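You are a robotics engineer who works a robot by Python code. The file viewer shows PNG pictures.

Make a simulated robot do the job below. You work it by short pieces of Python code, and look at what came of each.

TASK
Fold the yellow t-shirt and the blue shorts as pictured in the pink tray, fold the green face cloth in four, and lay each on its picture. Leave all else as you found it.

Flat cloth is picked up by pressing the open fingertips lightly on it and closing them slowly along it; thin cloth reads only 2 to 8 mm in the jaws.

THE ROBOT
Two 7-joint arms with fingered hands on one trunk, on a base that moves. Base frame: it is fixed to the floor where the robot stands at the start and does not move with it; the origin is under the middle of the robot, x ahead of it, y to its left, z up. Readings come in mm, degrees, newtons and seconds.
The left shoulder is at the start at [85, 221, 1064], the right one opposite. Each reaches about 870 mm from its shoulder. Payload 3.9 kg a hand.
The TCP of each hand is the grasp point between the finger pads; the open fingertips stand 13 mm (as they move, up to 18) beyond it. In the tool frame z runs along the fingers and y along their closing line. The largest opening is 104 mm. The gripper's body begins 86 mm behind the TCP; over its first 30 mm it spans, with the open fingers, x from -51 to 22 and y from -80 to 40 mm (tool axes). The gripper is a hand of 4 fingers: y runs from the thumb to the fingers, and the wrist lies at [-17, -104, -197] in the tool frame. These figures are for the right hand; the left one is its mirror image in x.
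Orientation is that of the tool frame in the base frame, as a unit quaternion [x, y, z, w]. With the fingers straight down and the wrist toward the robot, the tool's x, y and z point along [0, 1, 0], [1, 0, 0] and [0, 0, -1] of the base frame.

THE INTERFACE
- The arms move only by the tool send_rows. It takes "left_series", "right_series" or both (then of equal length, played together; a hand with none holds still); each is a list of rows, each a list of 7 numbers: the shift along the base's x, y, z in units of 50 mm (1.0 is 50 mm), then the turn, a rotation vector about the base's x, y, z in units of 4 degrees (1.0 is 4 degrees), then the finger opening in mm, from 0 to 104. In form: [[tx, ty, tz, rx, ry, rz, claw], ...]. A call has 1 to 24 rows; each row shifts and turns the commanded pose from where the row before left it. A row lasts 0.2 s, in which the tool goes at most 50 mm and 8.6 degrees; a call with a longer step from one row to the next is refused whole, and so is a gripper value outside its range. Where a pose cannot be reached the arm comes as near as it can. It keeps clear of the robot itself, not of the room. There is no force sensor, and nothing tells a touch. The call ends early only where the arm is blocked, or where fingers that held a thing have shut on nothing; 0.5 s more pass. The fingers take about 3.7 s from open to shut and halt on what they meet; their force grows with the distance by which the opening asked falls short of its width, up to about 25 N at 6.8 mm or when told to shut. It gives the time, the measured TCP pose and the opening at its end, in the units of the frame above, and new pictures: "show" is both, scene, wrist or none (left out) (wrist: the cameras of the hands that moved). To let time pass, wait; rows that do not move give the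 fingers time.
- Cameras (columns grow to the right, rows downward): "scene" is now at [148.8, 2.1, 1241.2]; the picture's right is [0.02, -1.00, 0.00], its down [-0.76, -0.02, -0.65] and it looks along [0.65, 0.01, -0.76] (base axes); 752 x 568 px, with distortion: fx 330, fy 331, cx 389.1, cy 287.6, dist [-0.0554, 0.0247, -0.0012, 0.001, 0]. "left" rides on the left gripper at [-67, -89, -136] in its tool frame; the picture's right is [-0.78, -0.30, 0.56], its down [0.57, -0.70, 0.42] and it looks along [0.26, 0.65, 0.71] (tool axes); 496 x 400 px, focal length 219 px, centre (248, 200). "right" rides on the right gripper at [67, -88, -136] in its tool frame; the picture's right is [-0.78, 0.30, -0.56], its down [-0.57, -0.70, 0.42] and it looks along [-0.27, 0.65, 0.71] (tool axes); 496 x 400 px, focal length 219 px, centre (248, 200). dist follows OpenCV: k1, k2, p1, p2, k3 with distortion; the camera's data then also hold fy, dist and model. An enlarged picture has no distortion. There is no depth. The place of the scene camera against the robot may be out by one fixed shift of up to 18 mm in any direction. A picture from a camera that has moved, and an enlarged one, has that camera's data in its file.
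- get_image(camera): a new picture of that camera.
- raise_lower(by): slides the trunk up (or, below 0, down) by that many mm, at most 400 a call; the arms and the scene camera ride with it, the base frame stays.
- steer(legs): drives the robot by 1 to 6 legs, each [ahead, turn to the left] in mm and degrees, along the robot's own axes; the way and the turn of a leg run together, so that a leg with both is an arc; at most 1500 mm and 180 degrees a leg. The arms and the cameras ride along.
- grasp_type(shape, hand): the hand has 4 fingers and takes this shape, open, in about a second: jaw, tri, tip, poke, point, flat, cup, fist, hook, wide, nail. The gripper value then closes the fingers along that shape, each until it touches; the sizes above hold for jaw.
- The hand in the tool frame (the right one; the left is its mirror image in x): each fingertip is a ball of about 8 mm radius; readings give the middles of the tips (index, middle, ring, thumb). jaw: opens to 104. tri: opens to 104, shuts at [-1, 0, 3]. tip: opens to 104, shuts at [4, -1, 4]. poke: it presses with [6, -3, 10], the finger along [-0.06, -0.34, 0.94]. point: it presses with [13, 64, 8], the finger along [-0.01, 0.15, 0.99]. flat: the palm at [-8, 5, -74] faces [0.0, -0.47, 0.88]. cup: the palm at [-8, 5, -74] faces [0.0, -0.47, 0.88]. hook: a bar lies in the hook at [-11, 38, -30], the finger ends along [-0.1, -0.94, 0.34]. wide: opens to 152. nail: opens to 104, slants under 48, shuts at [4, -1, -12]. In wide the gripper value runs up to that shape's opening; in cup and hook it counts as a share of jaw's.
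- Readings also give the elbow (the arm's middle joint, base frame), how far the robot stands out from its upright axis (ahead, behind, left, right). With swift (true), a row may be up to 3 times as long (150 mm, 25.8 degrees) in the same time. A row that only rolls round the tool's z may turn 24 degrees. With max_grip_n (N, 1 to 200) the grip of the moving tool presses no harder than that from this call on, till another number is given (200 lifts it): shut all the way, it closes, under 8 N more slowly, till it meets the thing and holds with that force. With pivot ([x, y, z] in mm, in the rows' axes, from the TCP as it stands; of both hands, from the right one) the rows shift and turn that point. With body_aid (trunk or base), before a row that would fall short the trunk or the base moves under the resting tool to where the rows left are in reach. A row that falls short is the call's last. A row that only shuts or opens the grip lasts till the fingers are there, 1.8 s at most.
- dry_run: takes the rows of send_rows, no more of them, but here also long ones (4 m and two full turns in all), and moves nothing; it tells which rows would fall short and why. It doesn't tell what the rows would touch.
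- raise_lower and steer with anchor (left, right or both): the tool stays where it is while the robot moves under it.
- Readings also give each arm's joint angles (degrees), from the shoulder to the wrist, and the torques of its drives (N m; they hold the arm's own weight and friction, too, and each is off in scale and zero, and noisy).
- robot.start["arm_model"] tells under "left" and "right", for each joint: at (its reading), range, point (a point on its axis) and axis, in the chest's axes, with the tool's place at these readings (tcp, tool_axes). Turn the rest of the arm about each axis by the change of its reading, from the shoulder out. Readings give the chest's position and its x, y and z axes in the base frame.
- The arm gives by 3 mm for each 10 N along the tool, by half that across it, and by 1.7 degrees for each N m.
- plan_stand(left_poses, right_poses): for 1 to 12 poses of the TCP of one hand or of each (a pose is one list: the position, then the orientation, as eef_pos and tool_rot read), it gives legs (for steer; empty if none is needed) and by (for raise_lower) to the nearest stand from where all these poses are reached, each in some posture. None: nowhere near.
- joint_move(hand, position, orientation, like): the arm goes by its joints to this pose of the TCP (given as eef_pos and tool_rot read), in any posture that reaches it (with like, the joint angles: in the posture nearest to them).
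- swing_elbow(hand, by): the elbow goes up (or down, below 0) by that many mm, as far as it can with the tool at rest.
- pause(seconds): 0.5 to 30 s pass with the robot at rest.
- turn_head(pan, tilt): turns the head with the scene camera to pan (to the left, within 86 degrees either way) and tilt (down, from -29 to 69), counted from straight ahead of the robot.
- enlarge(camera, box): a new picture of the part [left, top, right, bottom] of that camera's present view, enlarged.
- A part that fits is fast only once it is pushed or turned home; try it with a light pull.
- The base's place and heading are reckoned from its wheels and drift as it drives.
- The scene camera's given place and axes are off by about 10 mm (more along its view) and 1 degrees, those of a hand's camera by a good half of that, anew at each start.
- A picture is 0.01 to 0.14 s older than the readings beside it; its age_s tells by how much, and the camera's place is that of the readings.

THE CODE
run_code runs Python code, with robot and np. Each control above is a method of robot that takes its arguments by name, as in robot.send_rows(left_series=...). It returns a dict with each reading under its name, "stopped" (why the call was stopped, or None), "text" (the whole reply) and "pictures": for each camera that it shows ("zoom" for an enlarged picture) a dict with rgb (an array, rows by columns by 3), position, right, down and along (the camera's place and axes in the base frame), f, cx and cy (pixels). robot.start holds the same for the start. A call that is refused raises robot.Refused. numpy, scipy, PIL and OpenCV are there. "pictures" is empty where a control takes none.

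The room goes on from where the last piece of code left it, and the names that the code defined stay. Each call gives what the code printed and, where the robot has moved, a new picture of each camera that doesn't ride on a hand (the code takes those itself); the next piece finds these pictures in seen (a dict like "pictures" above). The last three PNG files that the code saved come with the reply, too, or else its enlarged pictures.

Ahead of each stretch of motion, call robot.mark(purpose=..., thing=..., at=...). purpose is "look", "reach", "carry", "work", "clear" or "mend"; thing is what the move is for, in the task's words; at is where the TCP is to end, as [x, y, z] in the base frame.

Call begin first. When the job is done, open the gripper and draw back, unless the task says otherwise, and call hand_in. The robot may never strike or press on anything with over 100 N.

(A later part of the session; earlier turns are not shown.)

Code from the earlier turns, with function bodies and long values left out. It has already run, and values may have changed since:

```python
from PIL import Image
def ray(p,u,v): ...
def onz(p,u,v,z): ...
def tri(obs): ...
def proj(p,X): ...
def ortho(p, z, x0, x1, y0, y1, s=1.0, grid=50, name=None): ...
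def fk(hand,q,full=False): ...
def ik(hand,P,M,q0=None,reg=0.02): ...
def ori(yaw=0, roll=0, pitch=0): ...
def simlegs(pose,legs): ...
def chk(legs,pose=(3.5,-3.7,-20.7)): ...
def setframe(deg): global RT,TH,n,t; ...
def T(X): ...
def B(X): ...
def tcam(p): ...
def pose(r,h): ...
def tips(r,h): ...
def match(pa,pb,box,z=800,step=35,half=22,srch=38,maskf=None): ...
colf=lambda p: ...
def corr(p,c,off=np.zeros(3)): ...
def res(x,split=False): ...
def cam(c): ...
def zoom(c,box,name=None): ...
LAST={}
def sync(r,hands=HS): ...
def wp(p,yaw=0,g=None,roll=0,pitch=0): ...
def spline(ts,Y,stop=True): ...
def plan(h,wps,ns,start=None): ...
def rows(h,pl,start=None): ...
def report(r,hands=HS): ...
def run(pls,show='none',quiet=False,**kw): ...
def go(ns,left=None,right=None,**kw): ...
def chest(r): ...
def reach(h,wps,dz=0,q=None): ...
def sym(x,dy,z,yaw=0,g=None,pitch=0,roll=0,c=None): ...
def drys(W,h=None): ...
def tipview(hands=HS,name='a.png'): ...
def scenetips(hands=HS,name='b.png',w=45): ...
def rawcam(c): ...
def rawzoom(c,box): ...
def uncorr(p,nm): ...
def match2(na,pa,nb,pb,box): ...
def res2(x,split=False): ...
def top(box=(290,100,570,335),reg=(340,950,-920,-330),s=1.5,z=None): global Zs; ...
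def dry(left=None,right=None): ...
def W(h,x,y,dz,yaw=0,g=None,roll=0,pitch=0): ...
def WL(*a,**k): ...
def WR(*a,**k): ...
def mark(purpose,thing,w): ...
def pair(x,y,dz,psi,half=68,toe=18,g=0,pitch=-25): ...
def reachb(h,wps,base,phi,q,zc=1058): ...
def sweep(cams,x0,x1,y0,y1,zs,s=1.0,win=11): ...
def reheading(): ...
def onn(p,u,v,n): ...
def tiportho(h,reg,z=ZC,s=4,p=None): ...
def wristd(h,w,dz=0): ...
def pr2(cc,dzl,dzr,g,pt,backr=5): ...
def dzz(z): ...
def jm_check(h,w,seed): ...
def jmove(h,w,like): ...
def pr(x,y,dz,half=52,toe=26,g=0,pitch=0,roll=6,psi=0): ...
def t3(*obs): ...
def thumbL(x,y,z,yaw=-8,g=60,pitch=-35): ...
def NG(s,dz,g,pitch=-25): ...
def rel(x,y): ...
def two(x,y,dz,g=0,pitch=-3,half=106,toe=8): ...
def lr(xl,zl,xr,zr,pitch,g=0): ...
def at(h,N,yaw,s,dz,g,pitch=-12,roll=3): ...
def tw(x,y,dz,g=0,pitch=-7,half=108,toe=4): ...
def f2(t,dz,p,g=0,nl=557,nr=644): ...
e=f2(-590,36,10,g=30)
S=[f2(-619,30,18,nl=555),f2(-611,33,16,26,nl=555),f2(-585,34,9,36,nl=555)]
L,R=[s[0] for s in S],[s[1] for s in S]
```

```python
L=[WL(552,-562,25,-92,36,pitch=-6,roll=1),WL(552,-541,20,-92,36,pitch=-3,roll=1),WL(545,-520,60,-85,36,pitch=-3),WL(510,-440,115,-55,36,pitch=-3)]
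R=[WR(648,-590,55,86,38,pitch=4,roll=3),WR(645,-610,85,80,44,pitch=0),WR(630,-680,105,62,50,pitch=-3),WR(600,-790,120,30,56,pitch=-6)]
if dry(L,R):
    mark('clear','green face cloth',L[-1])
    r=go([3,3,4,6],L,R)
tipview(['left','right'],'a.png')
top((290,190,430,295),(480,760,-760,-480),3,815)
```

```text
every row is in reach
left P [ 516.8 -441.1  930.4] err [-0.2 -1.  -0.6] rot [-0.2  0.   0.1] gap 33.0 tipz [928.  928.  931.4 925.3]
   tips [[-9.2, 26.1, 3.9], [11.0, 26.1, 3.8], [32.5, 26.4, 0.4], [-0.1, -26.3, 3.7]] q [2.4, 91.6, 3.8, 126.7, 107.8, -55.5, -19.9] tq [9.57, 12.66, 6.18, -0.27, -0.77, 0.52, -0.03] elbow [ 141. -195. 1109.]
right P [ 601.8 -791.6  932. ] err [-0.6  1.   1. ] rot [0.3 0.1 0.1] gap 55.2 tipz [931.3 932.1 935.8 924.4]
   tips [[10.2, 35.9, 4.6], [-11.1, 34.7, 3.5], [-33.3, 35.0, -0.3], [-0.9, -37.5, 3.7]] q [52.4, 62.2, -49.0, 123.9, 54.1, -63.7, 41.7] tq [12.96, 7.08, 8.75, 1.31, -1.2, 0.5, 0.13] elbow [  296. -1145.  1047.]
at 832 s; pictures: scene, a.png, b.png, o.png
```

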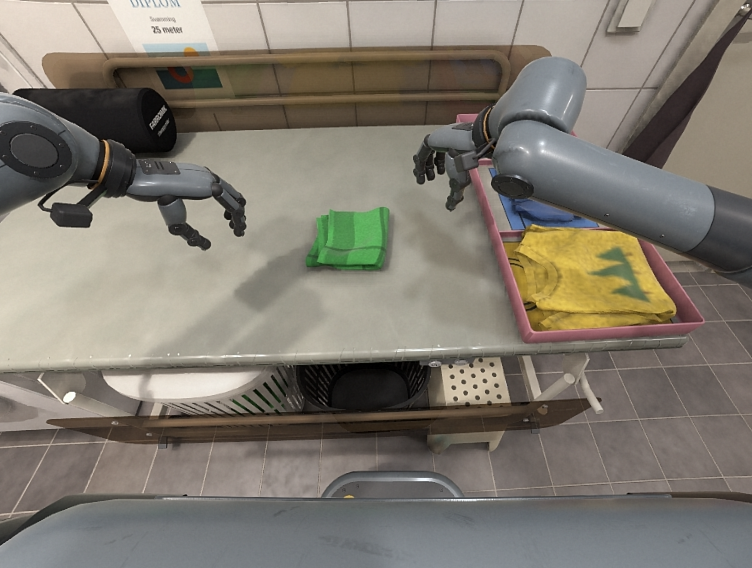

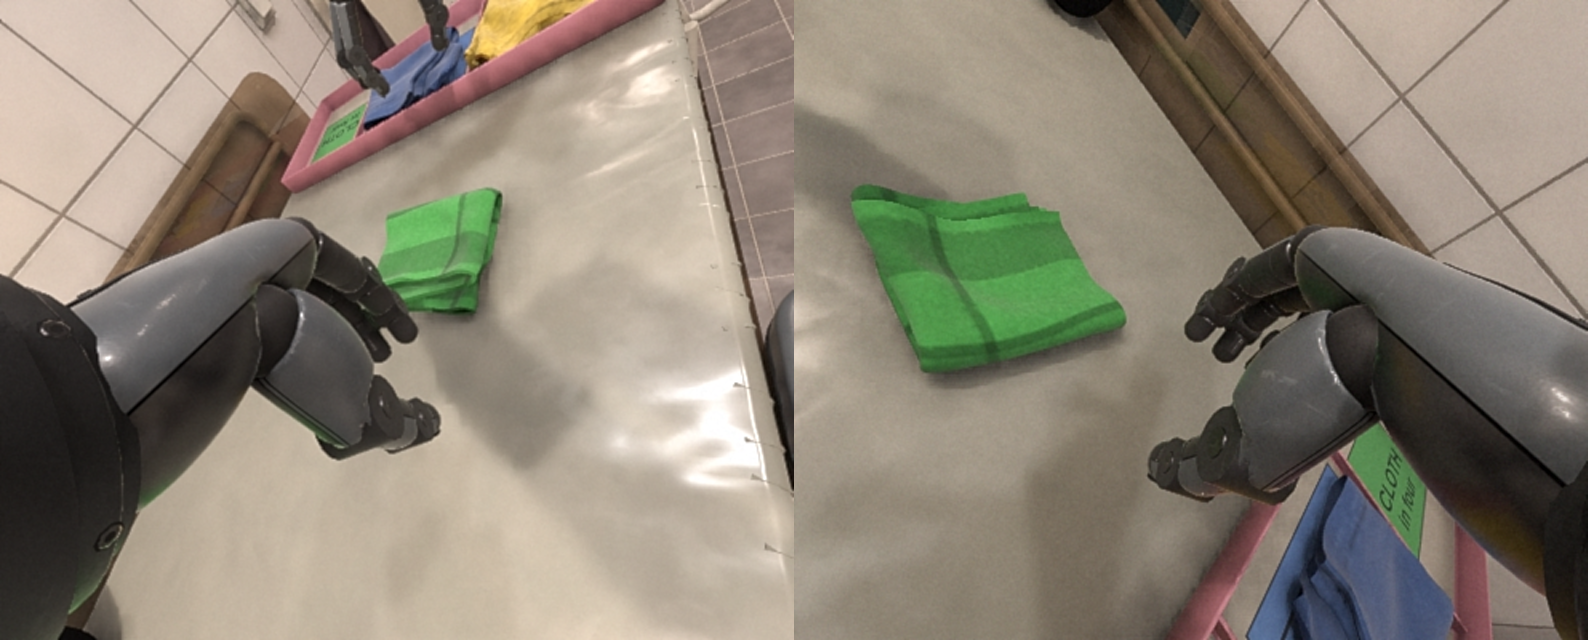

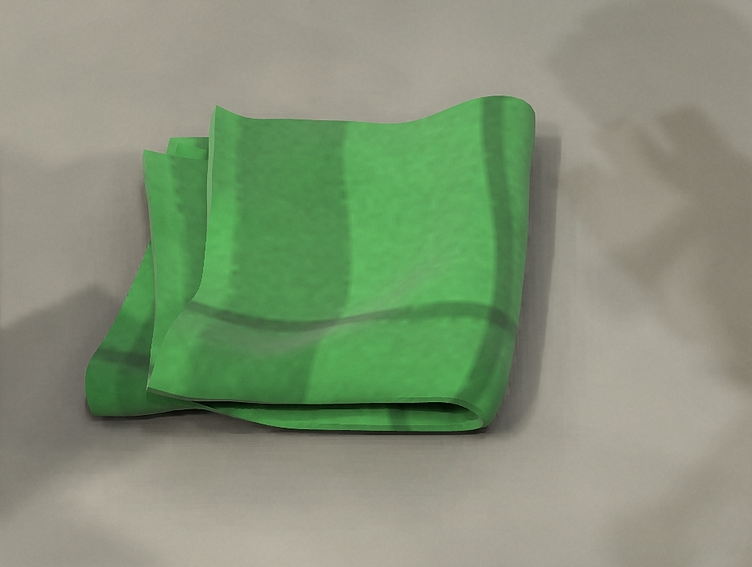

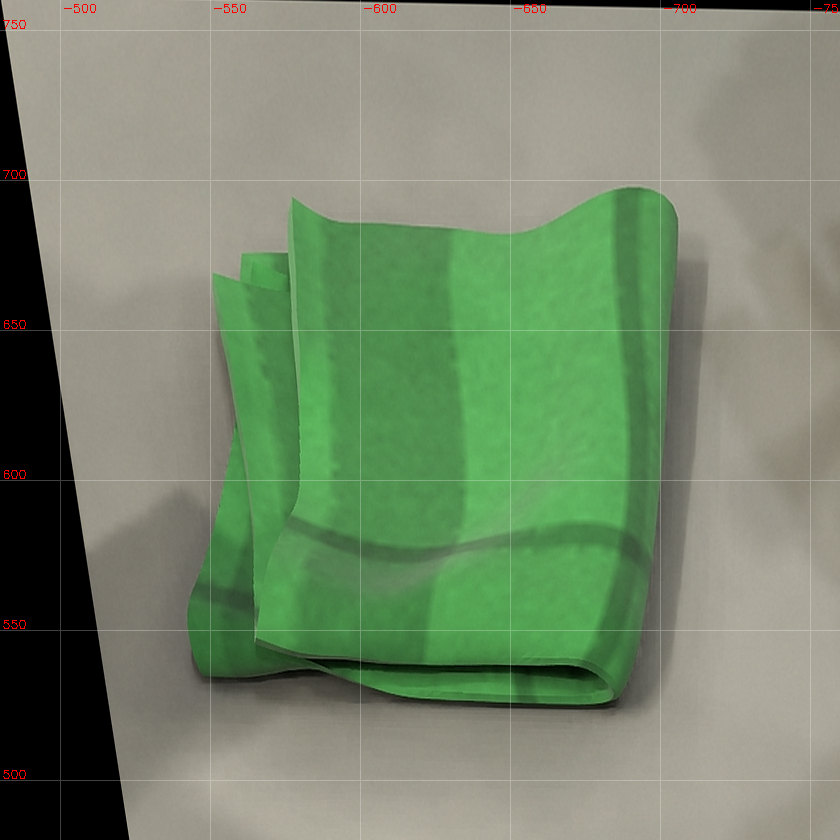

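```python
S_=cam('scene')
for uv in [(482,129),(535,128),(549,158),(492,160)]: print(onz(S_,*uv,803).round())
q0=LAST['r']['right_joint angles']
P=[WR(555,-620,8,0,0,pitch=-14),WR(640,-640,170,0,0,pitch=-20),WR(850,-880,200,0,0,pitch=-25),WR(1000,-1055,140,0,0,pitch=-35),WR(960,-1055,80,0,0,pitch=-32),WR(905,-1055,22,0,0,pitch=-25)]
for phi in (25,35,45):
    print(phi);reachb('right',P,(30,-705),phi,q0,zc=1097)
```

```text
[1032. -974.  803.]
[ 1037. -1128.   803.]
[  892. -1123.   803.]
[ 884. -972.  803.]
25
r phi25 P[ 557. -623.  819.] q[  34.   52.  -63.  129.    2. -100.   97.] err 0/0 elbow [ 419. -985.  950.]
r phi25 P[ 642. -643.  981.] q[  45.   59.  -45.  129.   19. -101.   84.] err 0/0 elbow [ 451. -989. 1017.]
r phi25 P[ 852. -883. 1011.] q[ 28.  85. -25. 100.  36. -53.  63.] err 0/0 elbow [  387. -1091.  1087.]
r phi25 P[ 1002. -1058.   951.] q[ 53.  64. -36.  34.  67. -17.   5.] err 1/0 elbow [ 461. -992. 1059.]
r phi25 P[  962. -1058.   891.] q[ 33.  65. -23.  51.  46. -19.  24.] err 0/0 elbow [  421. -1036.  1013.]
r phi25 P[  907. -1058.   833.] q[ 18.  67. -17.  65.  40. -24.  34.] err 0/0 elbow [  380. -1071.   993.]
35
r phi35 P[ 557. -623.  819.] q[  23.   65.  -56.  137.    3. -100.  103.] err 0/0 elbow [ 443. -985.  976.]
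r phi35 P[ 642. -643.  981.] q[  30.   76.  -32.  138.   24. -100.   89.] err 0/0 elbow [ 461. -998. 1046.]
r phi35 P[ 852. -883. 1011.] q[ -2.  73.  15. 104.  32. -61.  49.] err 0/0 elbow [  393. -1063.  1017.]
r phi35 P[ 1002. -1058.   951.] q[ 29.  68.   1.  44.  56. -25.   1.] err 0/0 elbow [ 463. -989. 1028.]
r phi35 P[  962. -1058.   891.] q[ 12.  64.  11.  57.  46. -25.  11.] err 0/0 elbow [  423. -1017.   985.]
r phi35 P[  907. -1058.   833.] q[ -1.  60.  16.  69.  42. -31.  17.] err 0/0 elbow [  380. -1042.   958.]
45
r phi45 P[ 557. -623.  819.] q[  -3.   66.  -34.  142.   -3. -100.   99.] err 0/0 elbow [ 429. -985.  962.]
r phi45 P[ 642. -643.  981.] q[   2.   67.   -3.  142.   15. -105.   78.] err 0/0 elbow [ 450. -974.  982.]
r phi45 P[ 852. -883. 1011.] q[-14.  60.  38. 107.  29. -66.  37.] err 0/0 elbow [  397. -1019.   968.]
r phi45 P[ 1002. -1058.   951.] q[ 10.  69.  30.  46.  55. -29.  -8.] err 0/0 elbow [ 471. -967. 1015.]
r phi45 P[  962. -1058.   891.] q[ -2.  60.  37.  59.  48. -30.  -1.] err 0/0 elbow [ 431. -987.  968.]
r phi45 P[  907. -1058.   833.] q[-12.  52.  40.  71.  44. -36.   4.] err 0/0 elbow [  387. -1004.   937.]
at 832 s; pictures: none, as the robot has not moved
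```

```python
mark('reach','green face cloth',WR(555,-620,50,0))
r=robot.steer(legs=[[0,33]]);LAST['r']=r;sync(r);reheading()
print(r['stopped'],r['text'][-60:]);report(r)
c,A=chest(r);print(c,np.degrees(np.arctan2(A[1,0],A[0,0])))
r=robot.turn_head(pan=-42,tilt=48);LAST['r']=r
S_=cam('scene')
Image.fromarray(ortho(S_,803,460,1120,-1260,-460,s=1.25,grid=50)).save('o.png')
tipview(['right'],'a.png')
```

```text
None 93, 0.0002], [0.0003, 0.0, 1.0]]
head pan, tilt: [0.0, 55.1]
left P [ 300.2 -221.4  931. ] err [0. 0. 0.] rot [0. 0. 0.] gap 33.0 tipz [928.6 928.6 932.  925.9]
   tips [[-9.2, 26.1, 3.9], [11.0, 26.1, 3.8], [32.5, 26.4, 0.4], [-0.1, -26.3, 3.7]] q [2.7, 91.5, 3.6, 126.7, 107.8, -55.7, -19.9] tq [9.05, 12.88, 6.23, 0.14, -0.76, 0.64, -0.04] elbow [-148. -214. 1108.]
right P [ 560.  -471.3  931.3] err [0. 0. 0.] rot [0. 0. 0.] gap 55.2 tipz [930.5 931.4 935.1 923.7]
   tips [[10.2, 35.9, 4.6], [-11.1, 34.7, 3.5], [-33.3, 35.0, -0.3], [-0.9, -37.5, 3.7]] q [52.4, 62.0, -49.1, 123.8, 54.1, -63.8, 41.6] tq [12.62, 7.13, 8.88, 1.96, -1.3, 0.52, 0.15] elbow [ 491. -933. 1046.]
[  30.37 -704.5  1097.2 ] 31.454247461454855
at 835 s; pictures: scene, o.png, a.png
```

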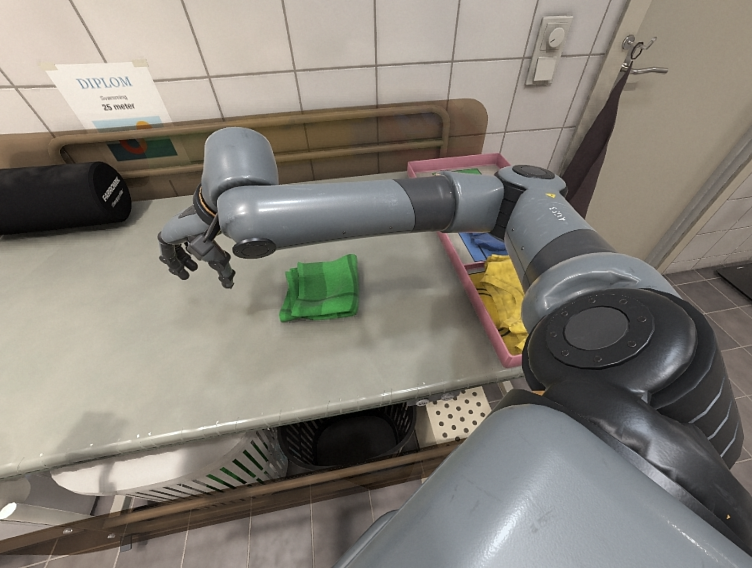

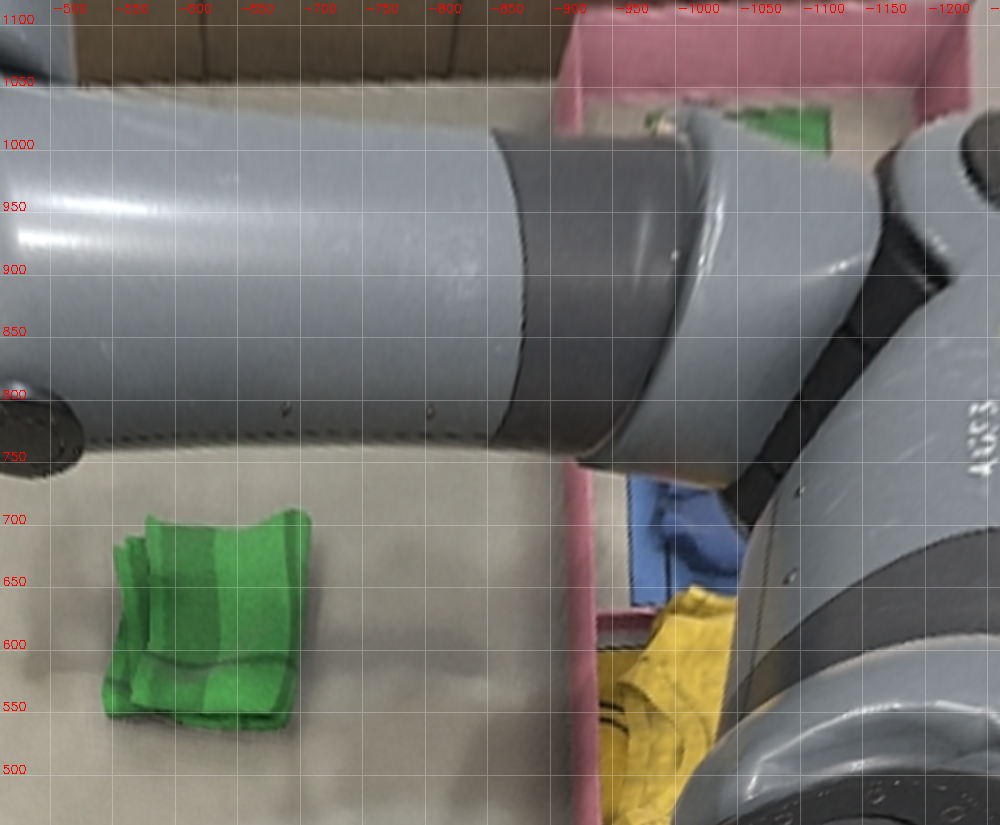

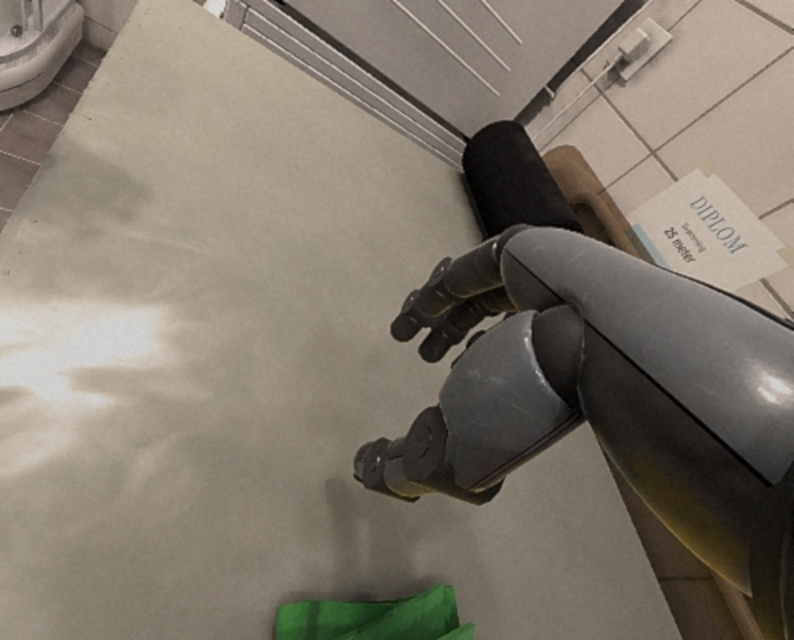

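```python
NG_=(534,-618);YG=-4
R=[WR(556,-545,100,30,58,pitch=-10),at('right',NG_,YG,24,58,60,pitch=-14,roll=2)]
if dry(None,R+[at('right',NG_,YG,24,6,60,pitch=-14,roll=2)]):
    r=go([6,7],None,R)
tipview(['right'],'a.png')
a=tiportho('right',(480,720,-740,-500),z=808,s=3.3);Image.fromarray(a).save('o.png')
```

```text
every row is in reach
right P [ 560.5 -619.7  868.9] err [-0.9  0.8 -0.1] rot [0.2 0.2 0.1] gap 60.5 tipz [875.3 874.1 877.3 856.4]
   tips [[10.4, 37.6, 3.1], [-10.8, 38.7, 3.8], [-33.3, 38.1, -0.6], [-0.2, -38.8, 3.3]] q [34.3, 62.6, -56.2, 138.4, 11.7, -106.8, 104.6] tq [10.11, 6.9, 6.99, 4.51, -1.55, -0.3, 0.14] elbow [ 454. -976.  991.]
at 838 s; pictures: scene, a.png, o.png
```

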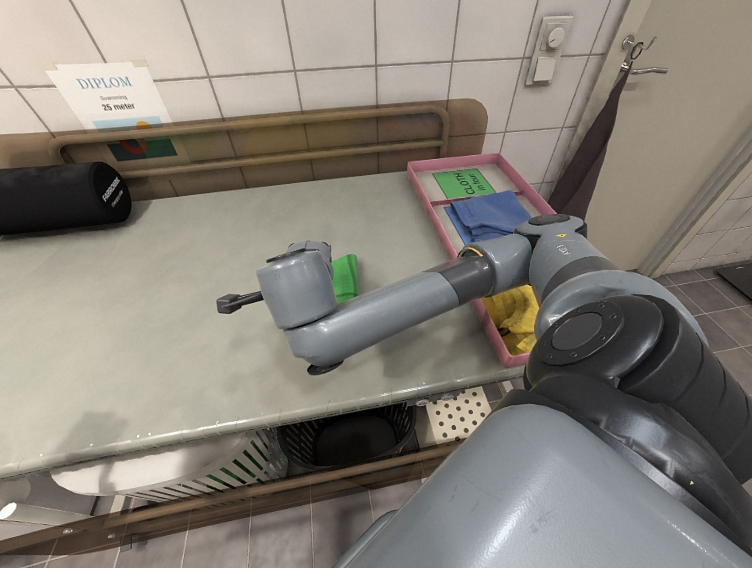

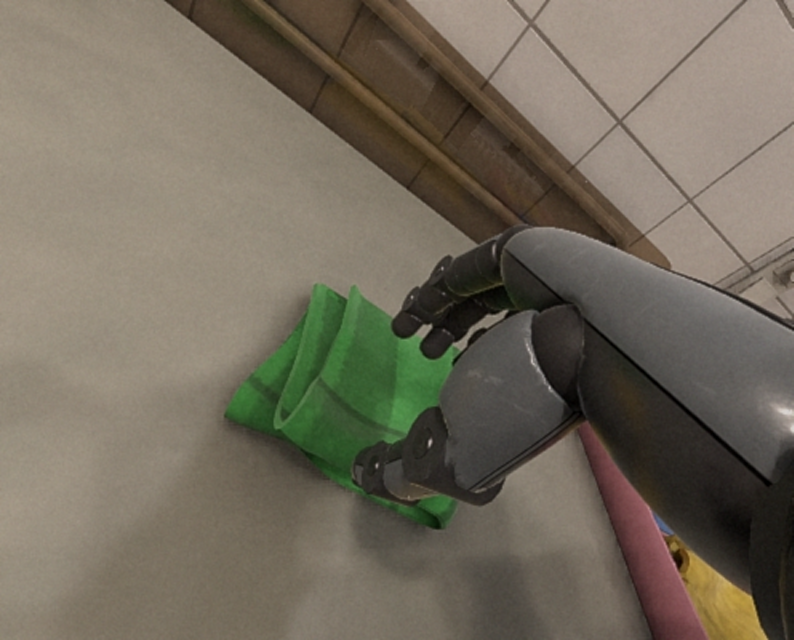

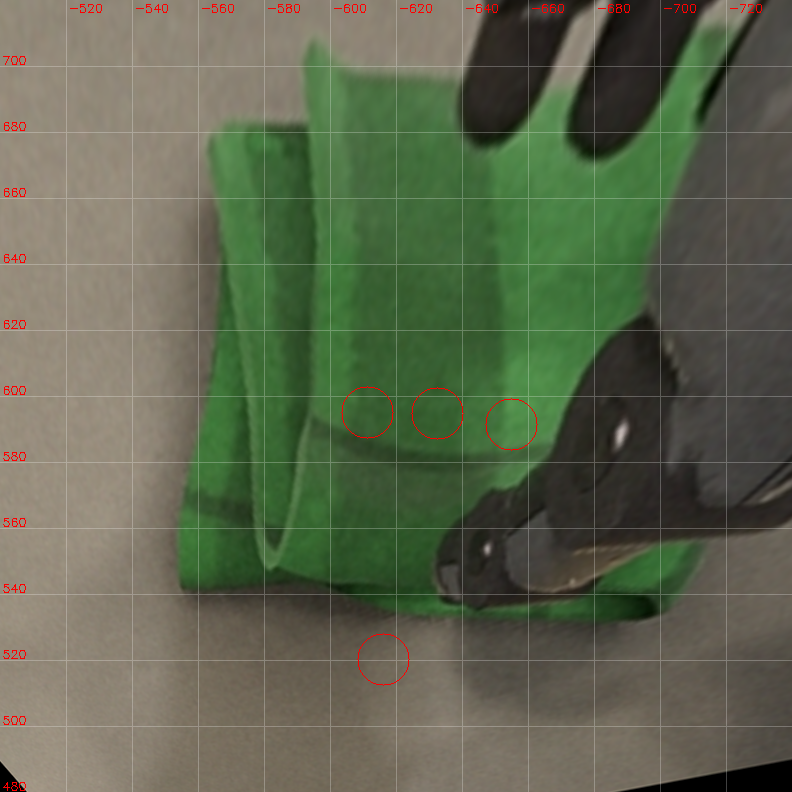

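```python
Zs=zoom('scene',(395,145,545,255),'b.png');ortho(Zs,803,760,1120,-1260,-880,s=2,grid=50,name='o.png')
NG_=(537,-624)
r=go([3,3],None,[at('right',NG_,YG,24,26,60,pitch=-13,roll=2),at('right',NG_,YG,24,3,60,pitch=-12,roll=2)])
r=go([13,3],None,[at('right',NG_,YG,33,-1,0,pitch=-12,roll=2)]*2)
tipview(['right'],'a.png')
```

```text
right P [ 563.5 -625.8  818.2] err [-0.9  0.7  4.2] rot [ 0.3 -0.1 -0.1] gap 60.1 tipz [823.5 822.2 825.5 808.2]
   tips [[10.4, 37.6, 3.1], [-10.8, 38.7, 3.8], [-33.3, 38.1, -0.6], [-0.2, -37.3, 2.2]] q [30.6, 63.0, -60.1, 134.4, 7.8, -100.1, 107.2] tq [6.74, 6.98, 4.41, 2.93, -0.24, 0.06, 0.03] elbow [ 444. -987.  982.]
right P [ 571.9 -626.3  815.6] err [-1.4  0.8  5.6] rot [-0.1 -0.7 -0. ] gap 17.5 tipz [816.3 815.5 816.9 813.3]
   tips [[7.4, 17.8, 3.5], [-10.8, 18.8, 3.9], [-30.8, 14.2, 0.8], [1.4, -7.6, 0.7]] q [30.8, 63.0, -60.0, 132.9, 7.6, -99.1, 106.5] tq [6.32, 6.23, 3.39, 2.8, 0.58, 0.17, 0.14] elbow [ 444. -987.  982.]
at 845 s; pictures: scene, b.png, o.png, a.png
```

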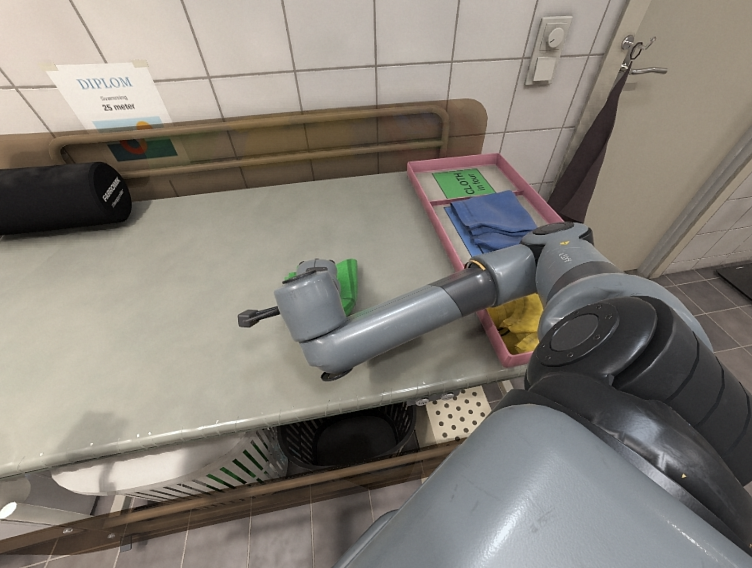

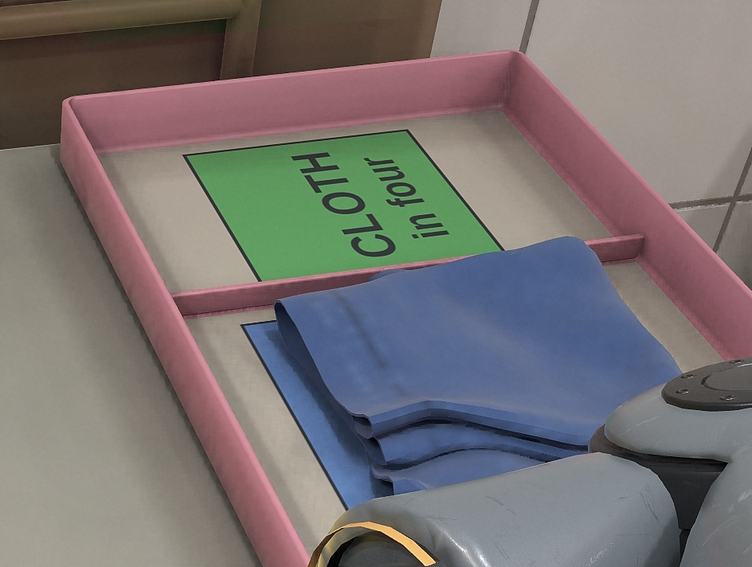

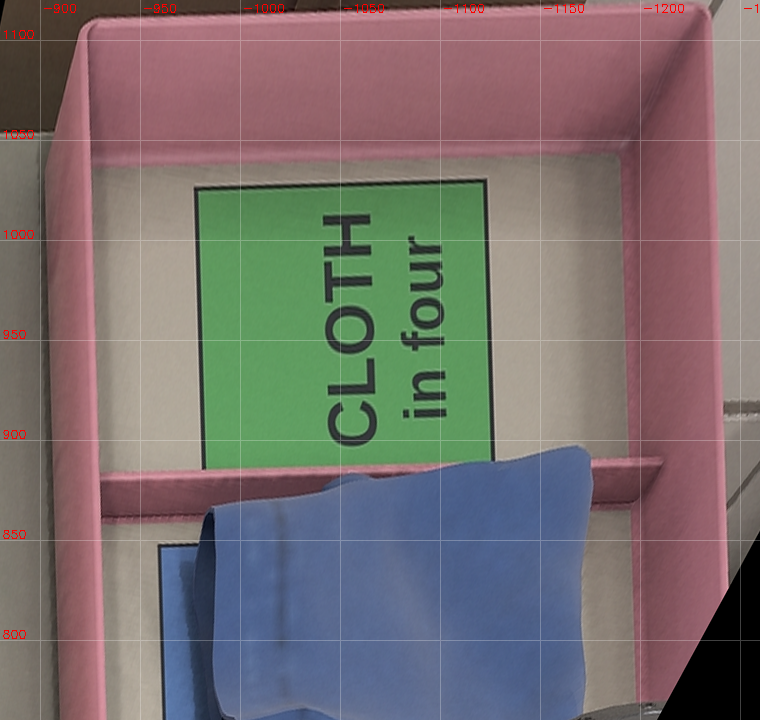

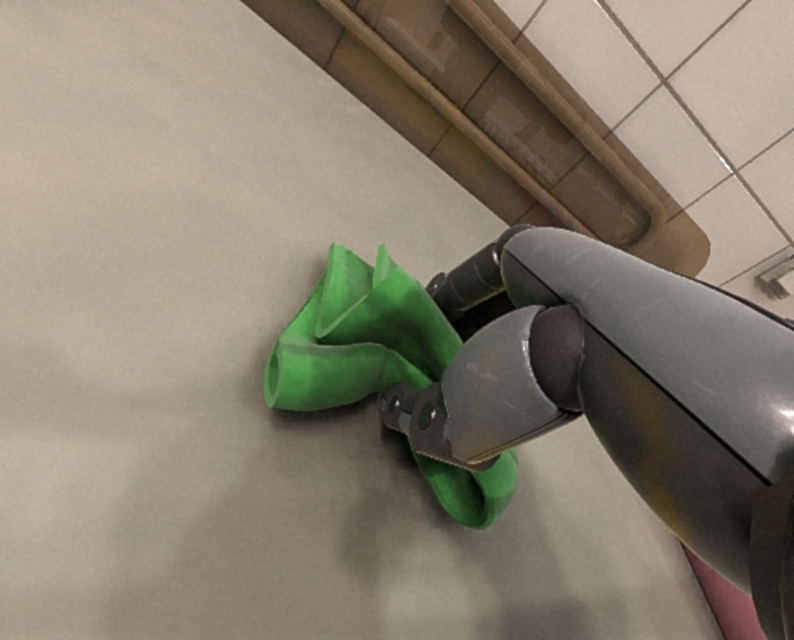

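```python
R=[WR(582,-628,40,-4,0,pitch=-13,roll=2),WR(615,-640,100,-3,0,pitch=-15,roll=1),WR(650,-680,150,-2,0,pitch=-18,roll=0)]
if dry(None,R):
    mark('carry','green face cloth',WR(912,-1048,22,0))
    r=go([4,4,4],None,R)
tipview(['left','right'],'a.png')
Zs=zoom('scene',(270,130,470,300),'b.png')
```

```text
every row is in reach
right P [ 652.6 -680.8  961.1] err [-0.9  0.1  0.1] rot [-0.1  0.1  0.2] gap 12.9 tipz [961.6 962.4 963.  960.4]
   tips [[7.2, 17.7, 5.2], [-11.9, 18.9, 4.8], [-30.2, 11.2, 1.7], [1.6, -5.9, -1.2]] q [32.5, 82.1, -37.1, 137.0, 27.8, -92.5, 93.0] tq [10.21, 9.48, 7.78, 0.73, -1.85, -0.17, 0.2] elbow [  439. -1036.  1076.]
at 849 s; pictures: scene, a.png, b.png
```

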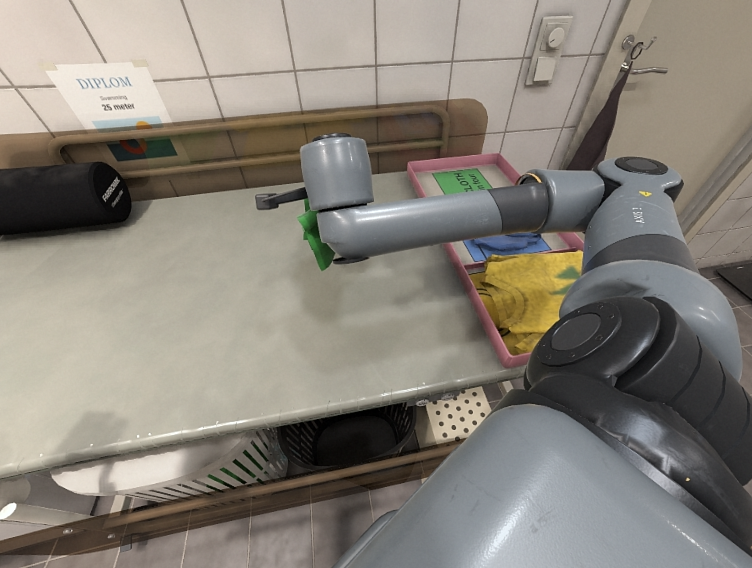

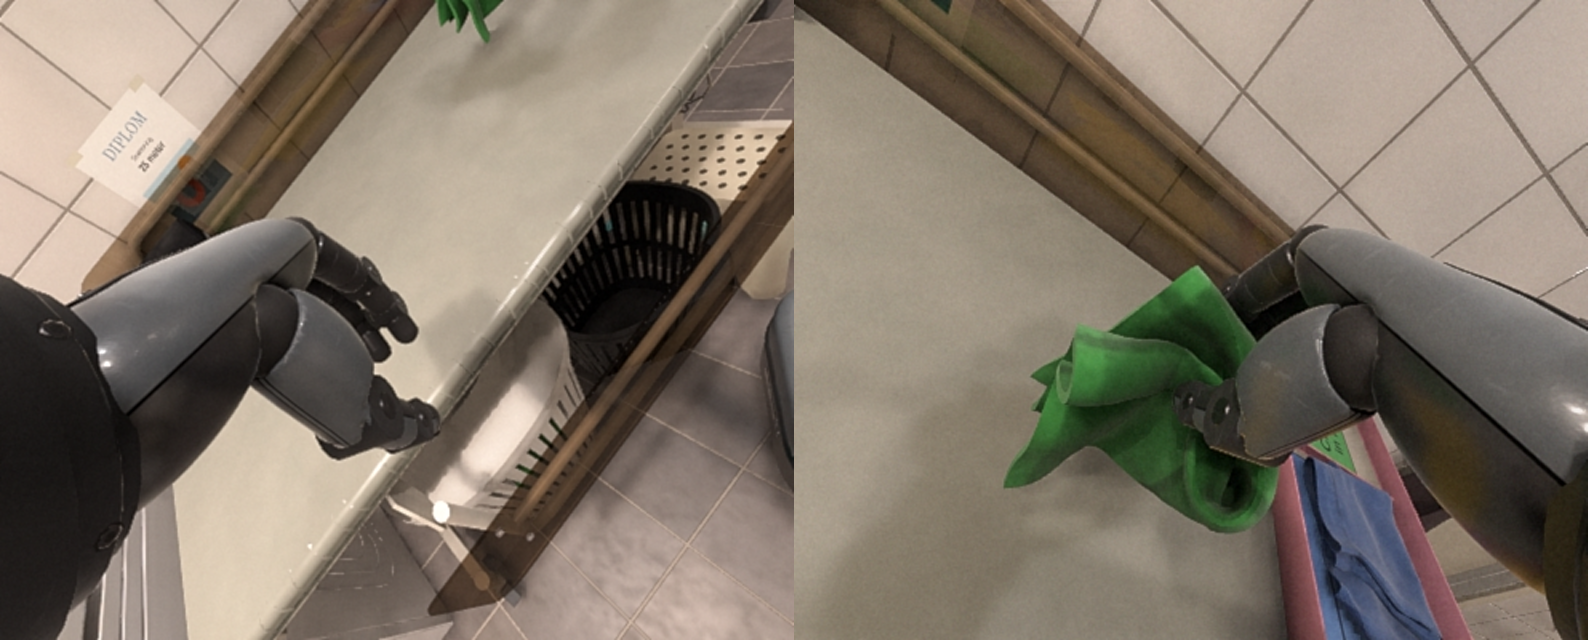

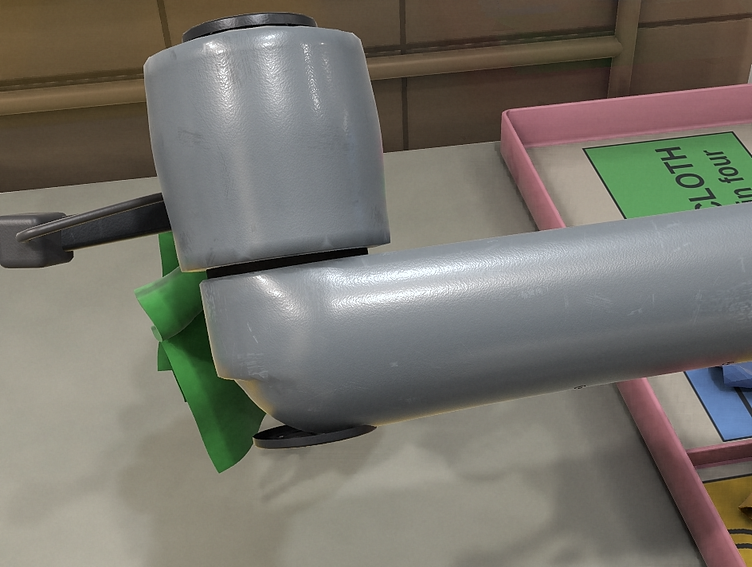

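```python
R=[WR(790,-850,168,0,0,pitch=-24),WR(950,-1015,165,1,0,pitch=-32),WR(1003,-1046,135,1,0,pitch=-36)]
R2=[WR(1002,-1046,108,1,0,pitch=-37),WR(975,-1046,84,1,0,pitch=-35),WR(948,-1046,55,1,0,pitch=-31),WR(930,-1046,30,1,0,pitch=-26)]
if dry(None,R+R2):
    r=go([9,9,6],None,R)
tipview(['right'],'a.png')
Zs=zoom('scene',(380,90,560,240),'b.png')
a=tiportho('right',(800,1100,-1220,-900),z=803,s=2.4);Image.fromarray(a).save('o.png')
```

```text
every row is in reach
right P [ 1005.9 -1046.2   945.8] err [-0.5  0.7 -0.2] rot [ 0.  -0.1  0.1] gap 13.0 tipz [953.1 953.  951.  943.3]
   tips [[8.5, 19.0, 4.8], [-11.9, 18.9, 4.8], [-30.2, 11.2, 1.7], [1.9, -4.9, -0.5]] q [50.0, 80.4, -70.0, 42.7, 63.5, -1.5, 43.6] tq [12.26, 17.82, 5.96, -3.88, -0.74, 0.67, 0.19] elbow [  462. -1006.  1088.]
at 856 s; pictures: scene, a.png, b.png, o.png
```

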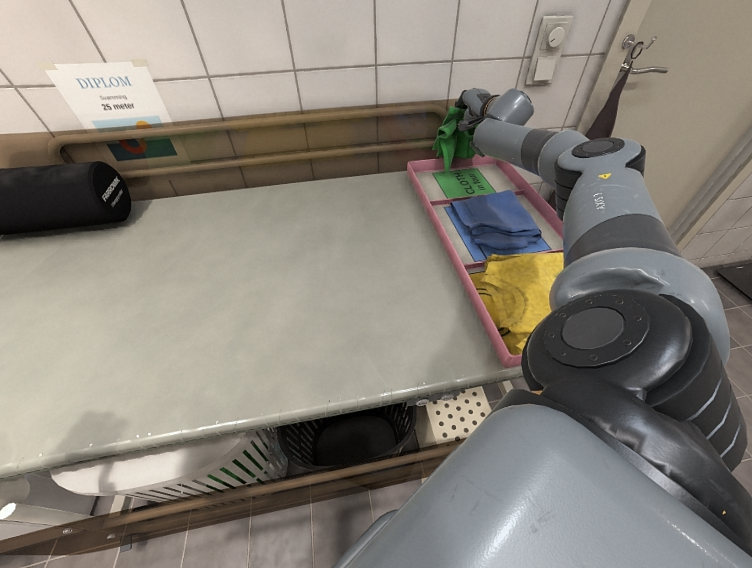

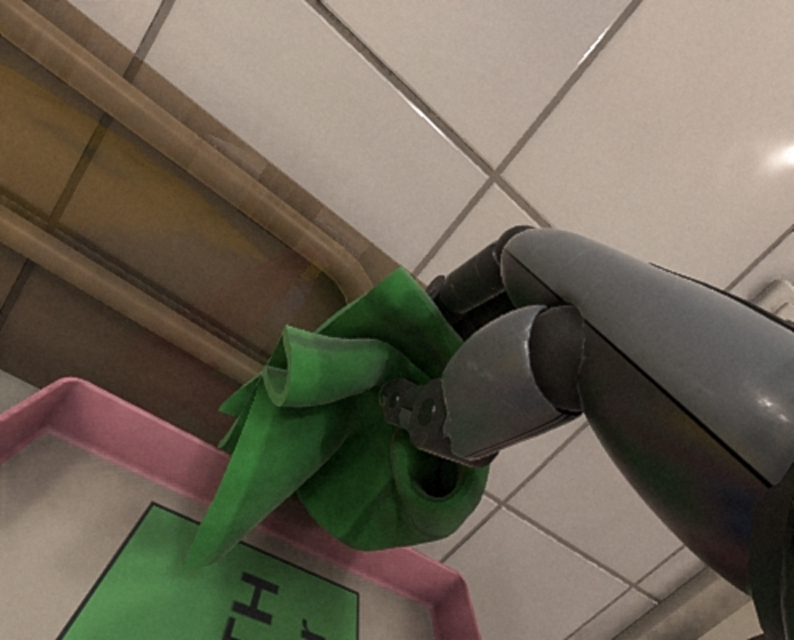

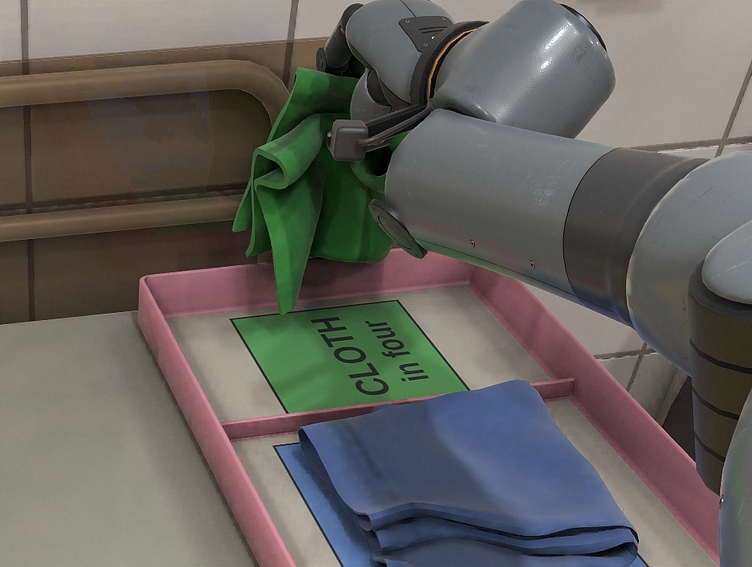

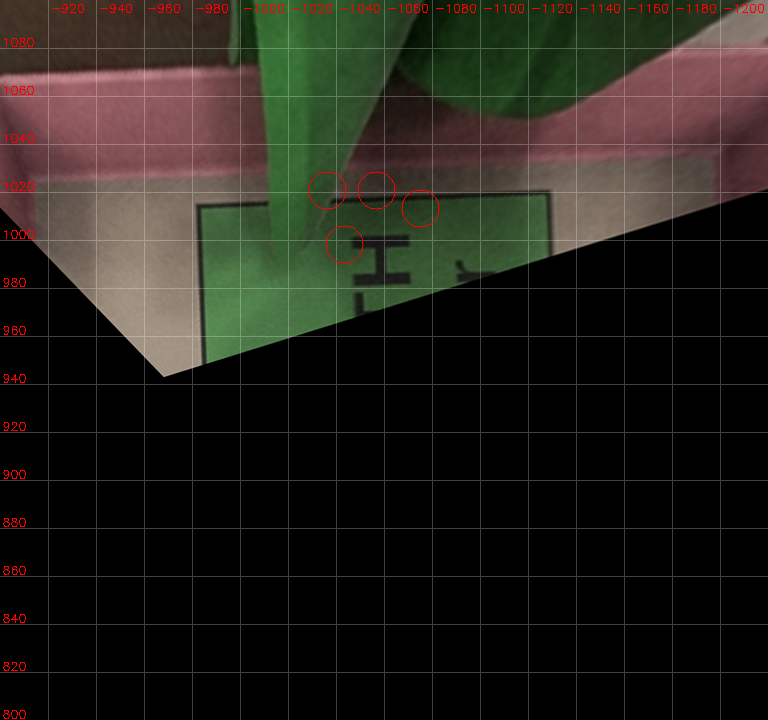

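```python
pr_=LAST['right']
print('low corner',tri([(Zs,284,313),(pr_,200/1.6,566/1.6)]))
print('pic far left',tri([(Zs,231,319),(pr_,153/1.6,503/1.6)]))
print('pic far right',tri([(Zs,398,299),(pr_,358/1.6,592/1.6)]))
print('corner2',tri([(Zs,233,230),(pr_,219/1.6,410/1.6)]))
print('tube end',tri([(Zs,262,186),(pr_,278/1.6,403/1.6)]))
print('top tab',tri([(Zs,297,68),(pr_,401/1.6,268/1.6)]))
```

```text
low corner (array([  979.93, -1012.22,   827.46]), [6.5, 6.5])
pic far left (array([1016.02, -979.47,  805.3 ]), [4.7, 4.7])
pic far right (array([ 1008.13, -1115.06,   817.3 ]), [3.0, 3.0])
corner2 (array([1030.72, -978.11,  869.97]), [5.4, 5.4])
tube end (array([1024.18, -998.4 ,  901.71]), [9.4, 9.4])
top tab (array([ 1020.74, -1007.84,   993.36]), [2.6, 2.6])
at 856 s; pictures: none, as the robot has not moved
```

```python
R2=[WR(1004,-1026,124,1,0,pitch=-38),WR(996,-1026,106,1,0,pitch=-39),WR(970,-1037,90,1,0,pitch=-38),WR(942,-1048,66,1,0,pitch=-34)]
if dry(None,R2+[WR(922,-1052,30,1,0,pitch=-26)]):
    r=go([2,2,3,3],None,R2)
tipview(['right'],'a.png')
Zs=zoom('scene',(390,115,530,225),'b.png')
```

```text
every row is in reach
right P [  944.5 -1048.5   876.5] err [-0.9  0.3 -0.5] rot [ 0.2 -0.   0.1] gap 12.7 tipz [882.3 883.1 881.3 874.2]
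   tips [[8.1, 17.6, 4.9], [-11.9, 18.9, 4.8], [-30.2, 11.2, 1.7], [1.9, -4.9, -0.5]] q [10.1, 74.5, -17.5, 60.0, 24.6, -9.4, 58.3] tq [9.23, 22.8, 8.18, 1.55, -0.73, 0.42, 0.21] elbow [  401. -1061.  1018.]
at 858 s; pictures: scene, a.png, b.png
```

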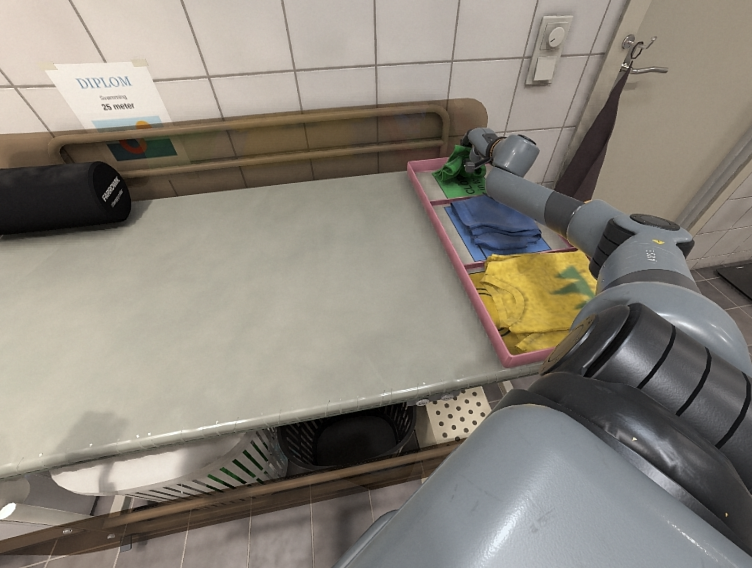

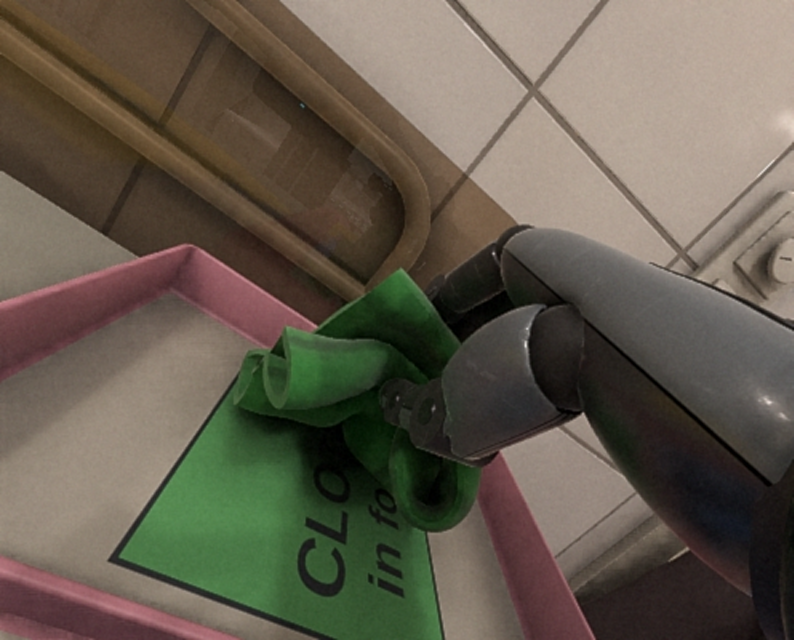

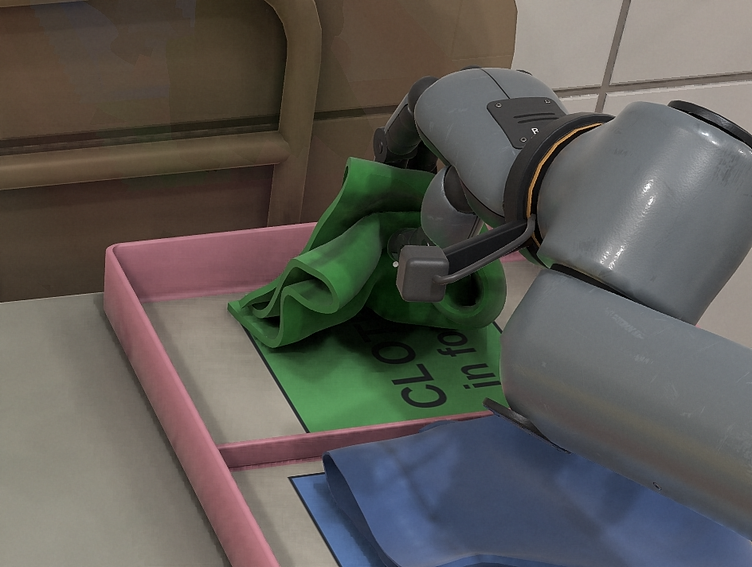

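```python
R3=[WR(926,-1051,44,1,0,pitch=-26),WR(916,-1052,22,1,0,pitch=-18)]
if dry(None,R3):
    r=go([3,3],None,R3)
tipview(['right'],'a.png')
Zs=zoom('scene',(390,115,530,225),'b.png')
a=tiportho('right',(800,1100,-1220,-900),z=803,s=2.4);Image.fromarray(a).save('o.png')
```

```text
every row is in reach
right P [  918.5 -1053.1   831.8] err [-0.9 -0.2 -1.2] rot [ 0.  -0.1 -0.2] gap 12.0 tipz [832.9 832.6 835.5 829.2]
   tips [[8.5, 17.5, 4.6], [-11.3, 18.4, 5.2], [-29.7, 10.0, -0.6], [2.3, -7.0, 0.5]] q [25.9, 87.4, -50.0, 63.3, 67.2, -15.1, 39.2] tq [9.39, 22.23, 7.43, -2.66, -0.92, 0.61, 0.17] elbow [  420. -1058.  1082.]
at 861 s; pictures: scene, a.png, b.png, o.png
```

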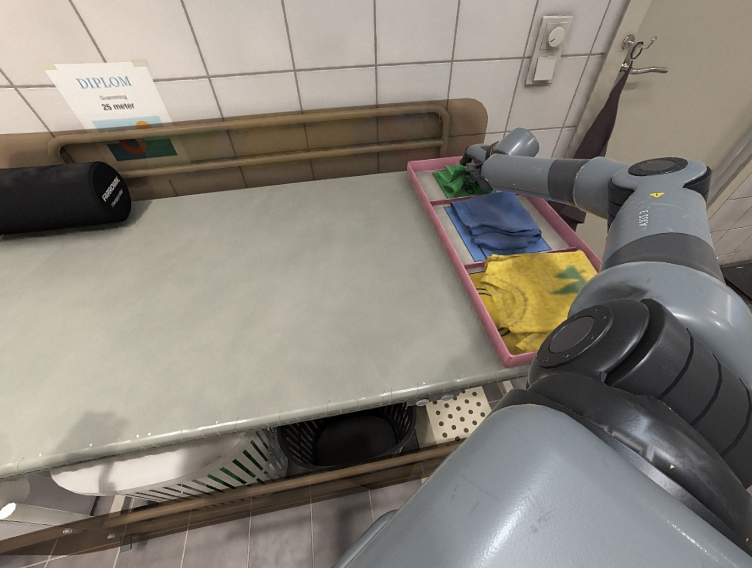

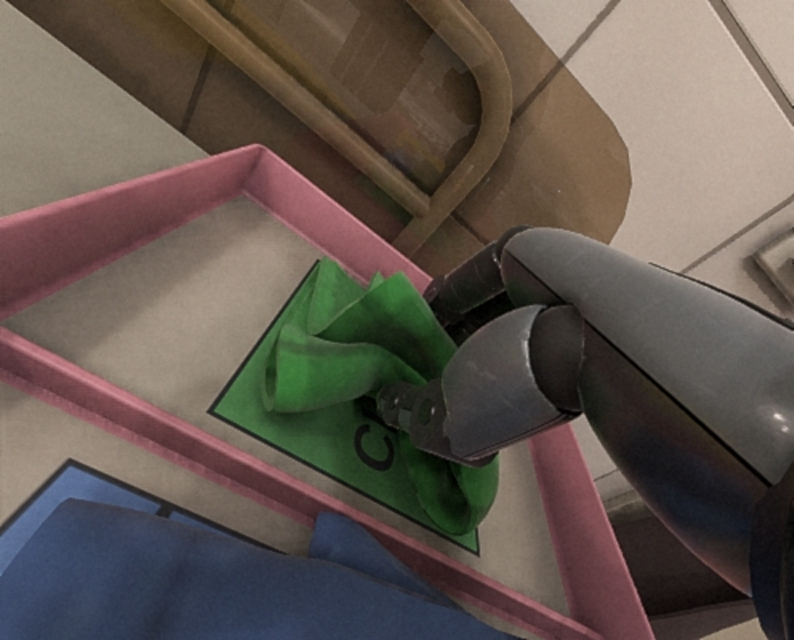

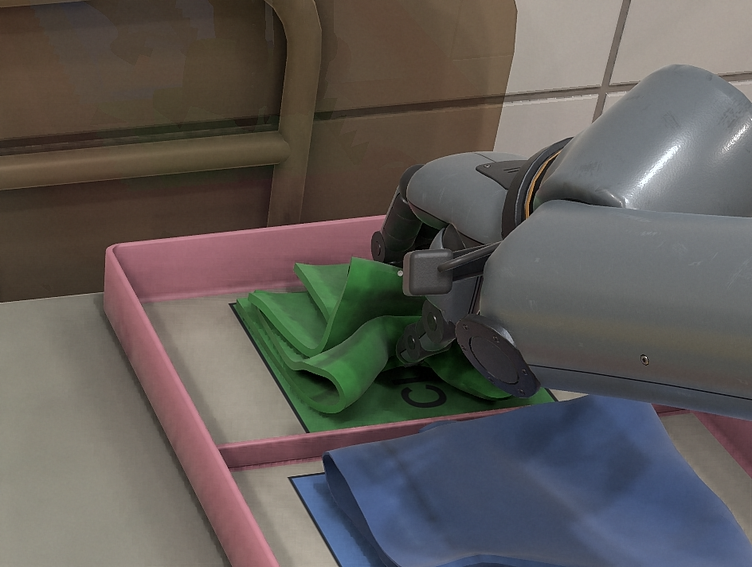

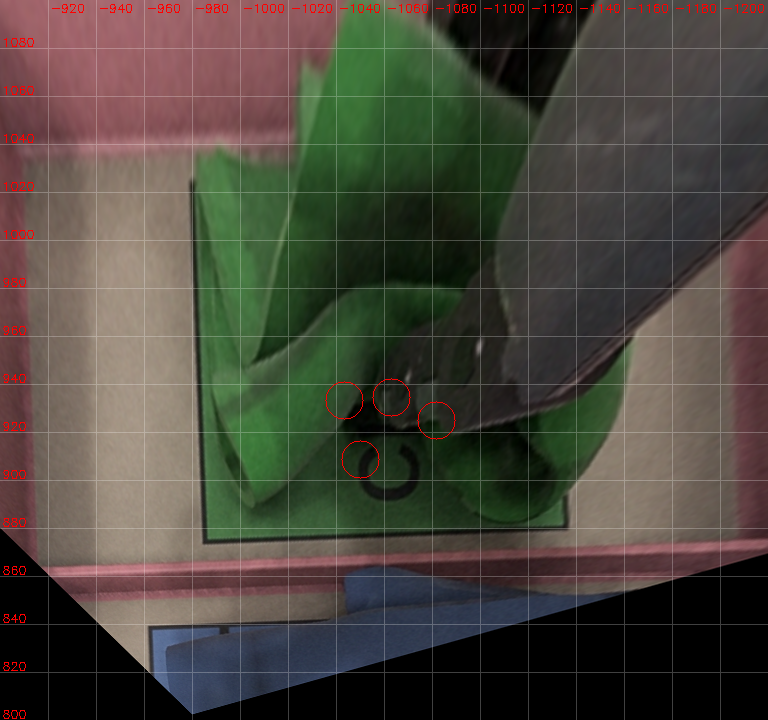

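```python
R3=[WR(916,-1052,32,1,40,pitch=-12),WR(900,-1052,48,1,42,pitch=-6),WR(885,-1052,75,1,42,pitch=-6)]
if dry(None,R3):
    mark('clear','green face cloth',R3[-1])
    r=go([6,3,3],None,R3)
tipview(['right'],'a.png')
Zs=zoom('scene',(390,115,530,225),'b.png')
a=tiportho('right',(800,1100,-1220,-900),z=812,s=2.4);Image.fromarray(a).save('o.png')
```

```text
every row is in reach
right P [  887.3 -1052.5   884.4] err [-1.2  0.4 -1.6] rot [-0.2  0.  -0.1] gap 40.2 tipz [883.2 883.6 888.  878.6]
   tips [[9.5, 28.4, 4.1], [-11.4, 29.1, 3.9], [-32.4, 29.3, -0.4], [0.1, -28.7, 2.8]] q [32.3, 95.1, -48.3, 67.9, 88.3, -35.4, 21.1] tq [9.83, 21.24, 7.71, -3.32, -0.96, 0.55, 0.13] elbow [  414. -1061.  1125.]
at 864 s; pictures: scene, a.png, b.png, o.png
```

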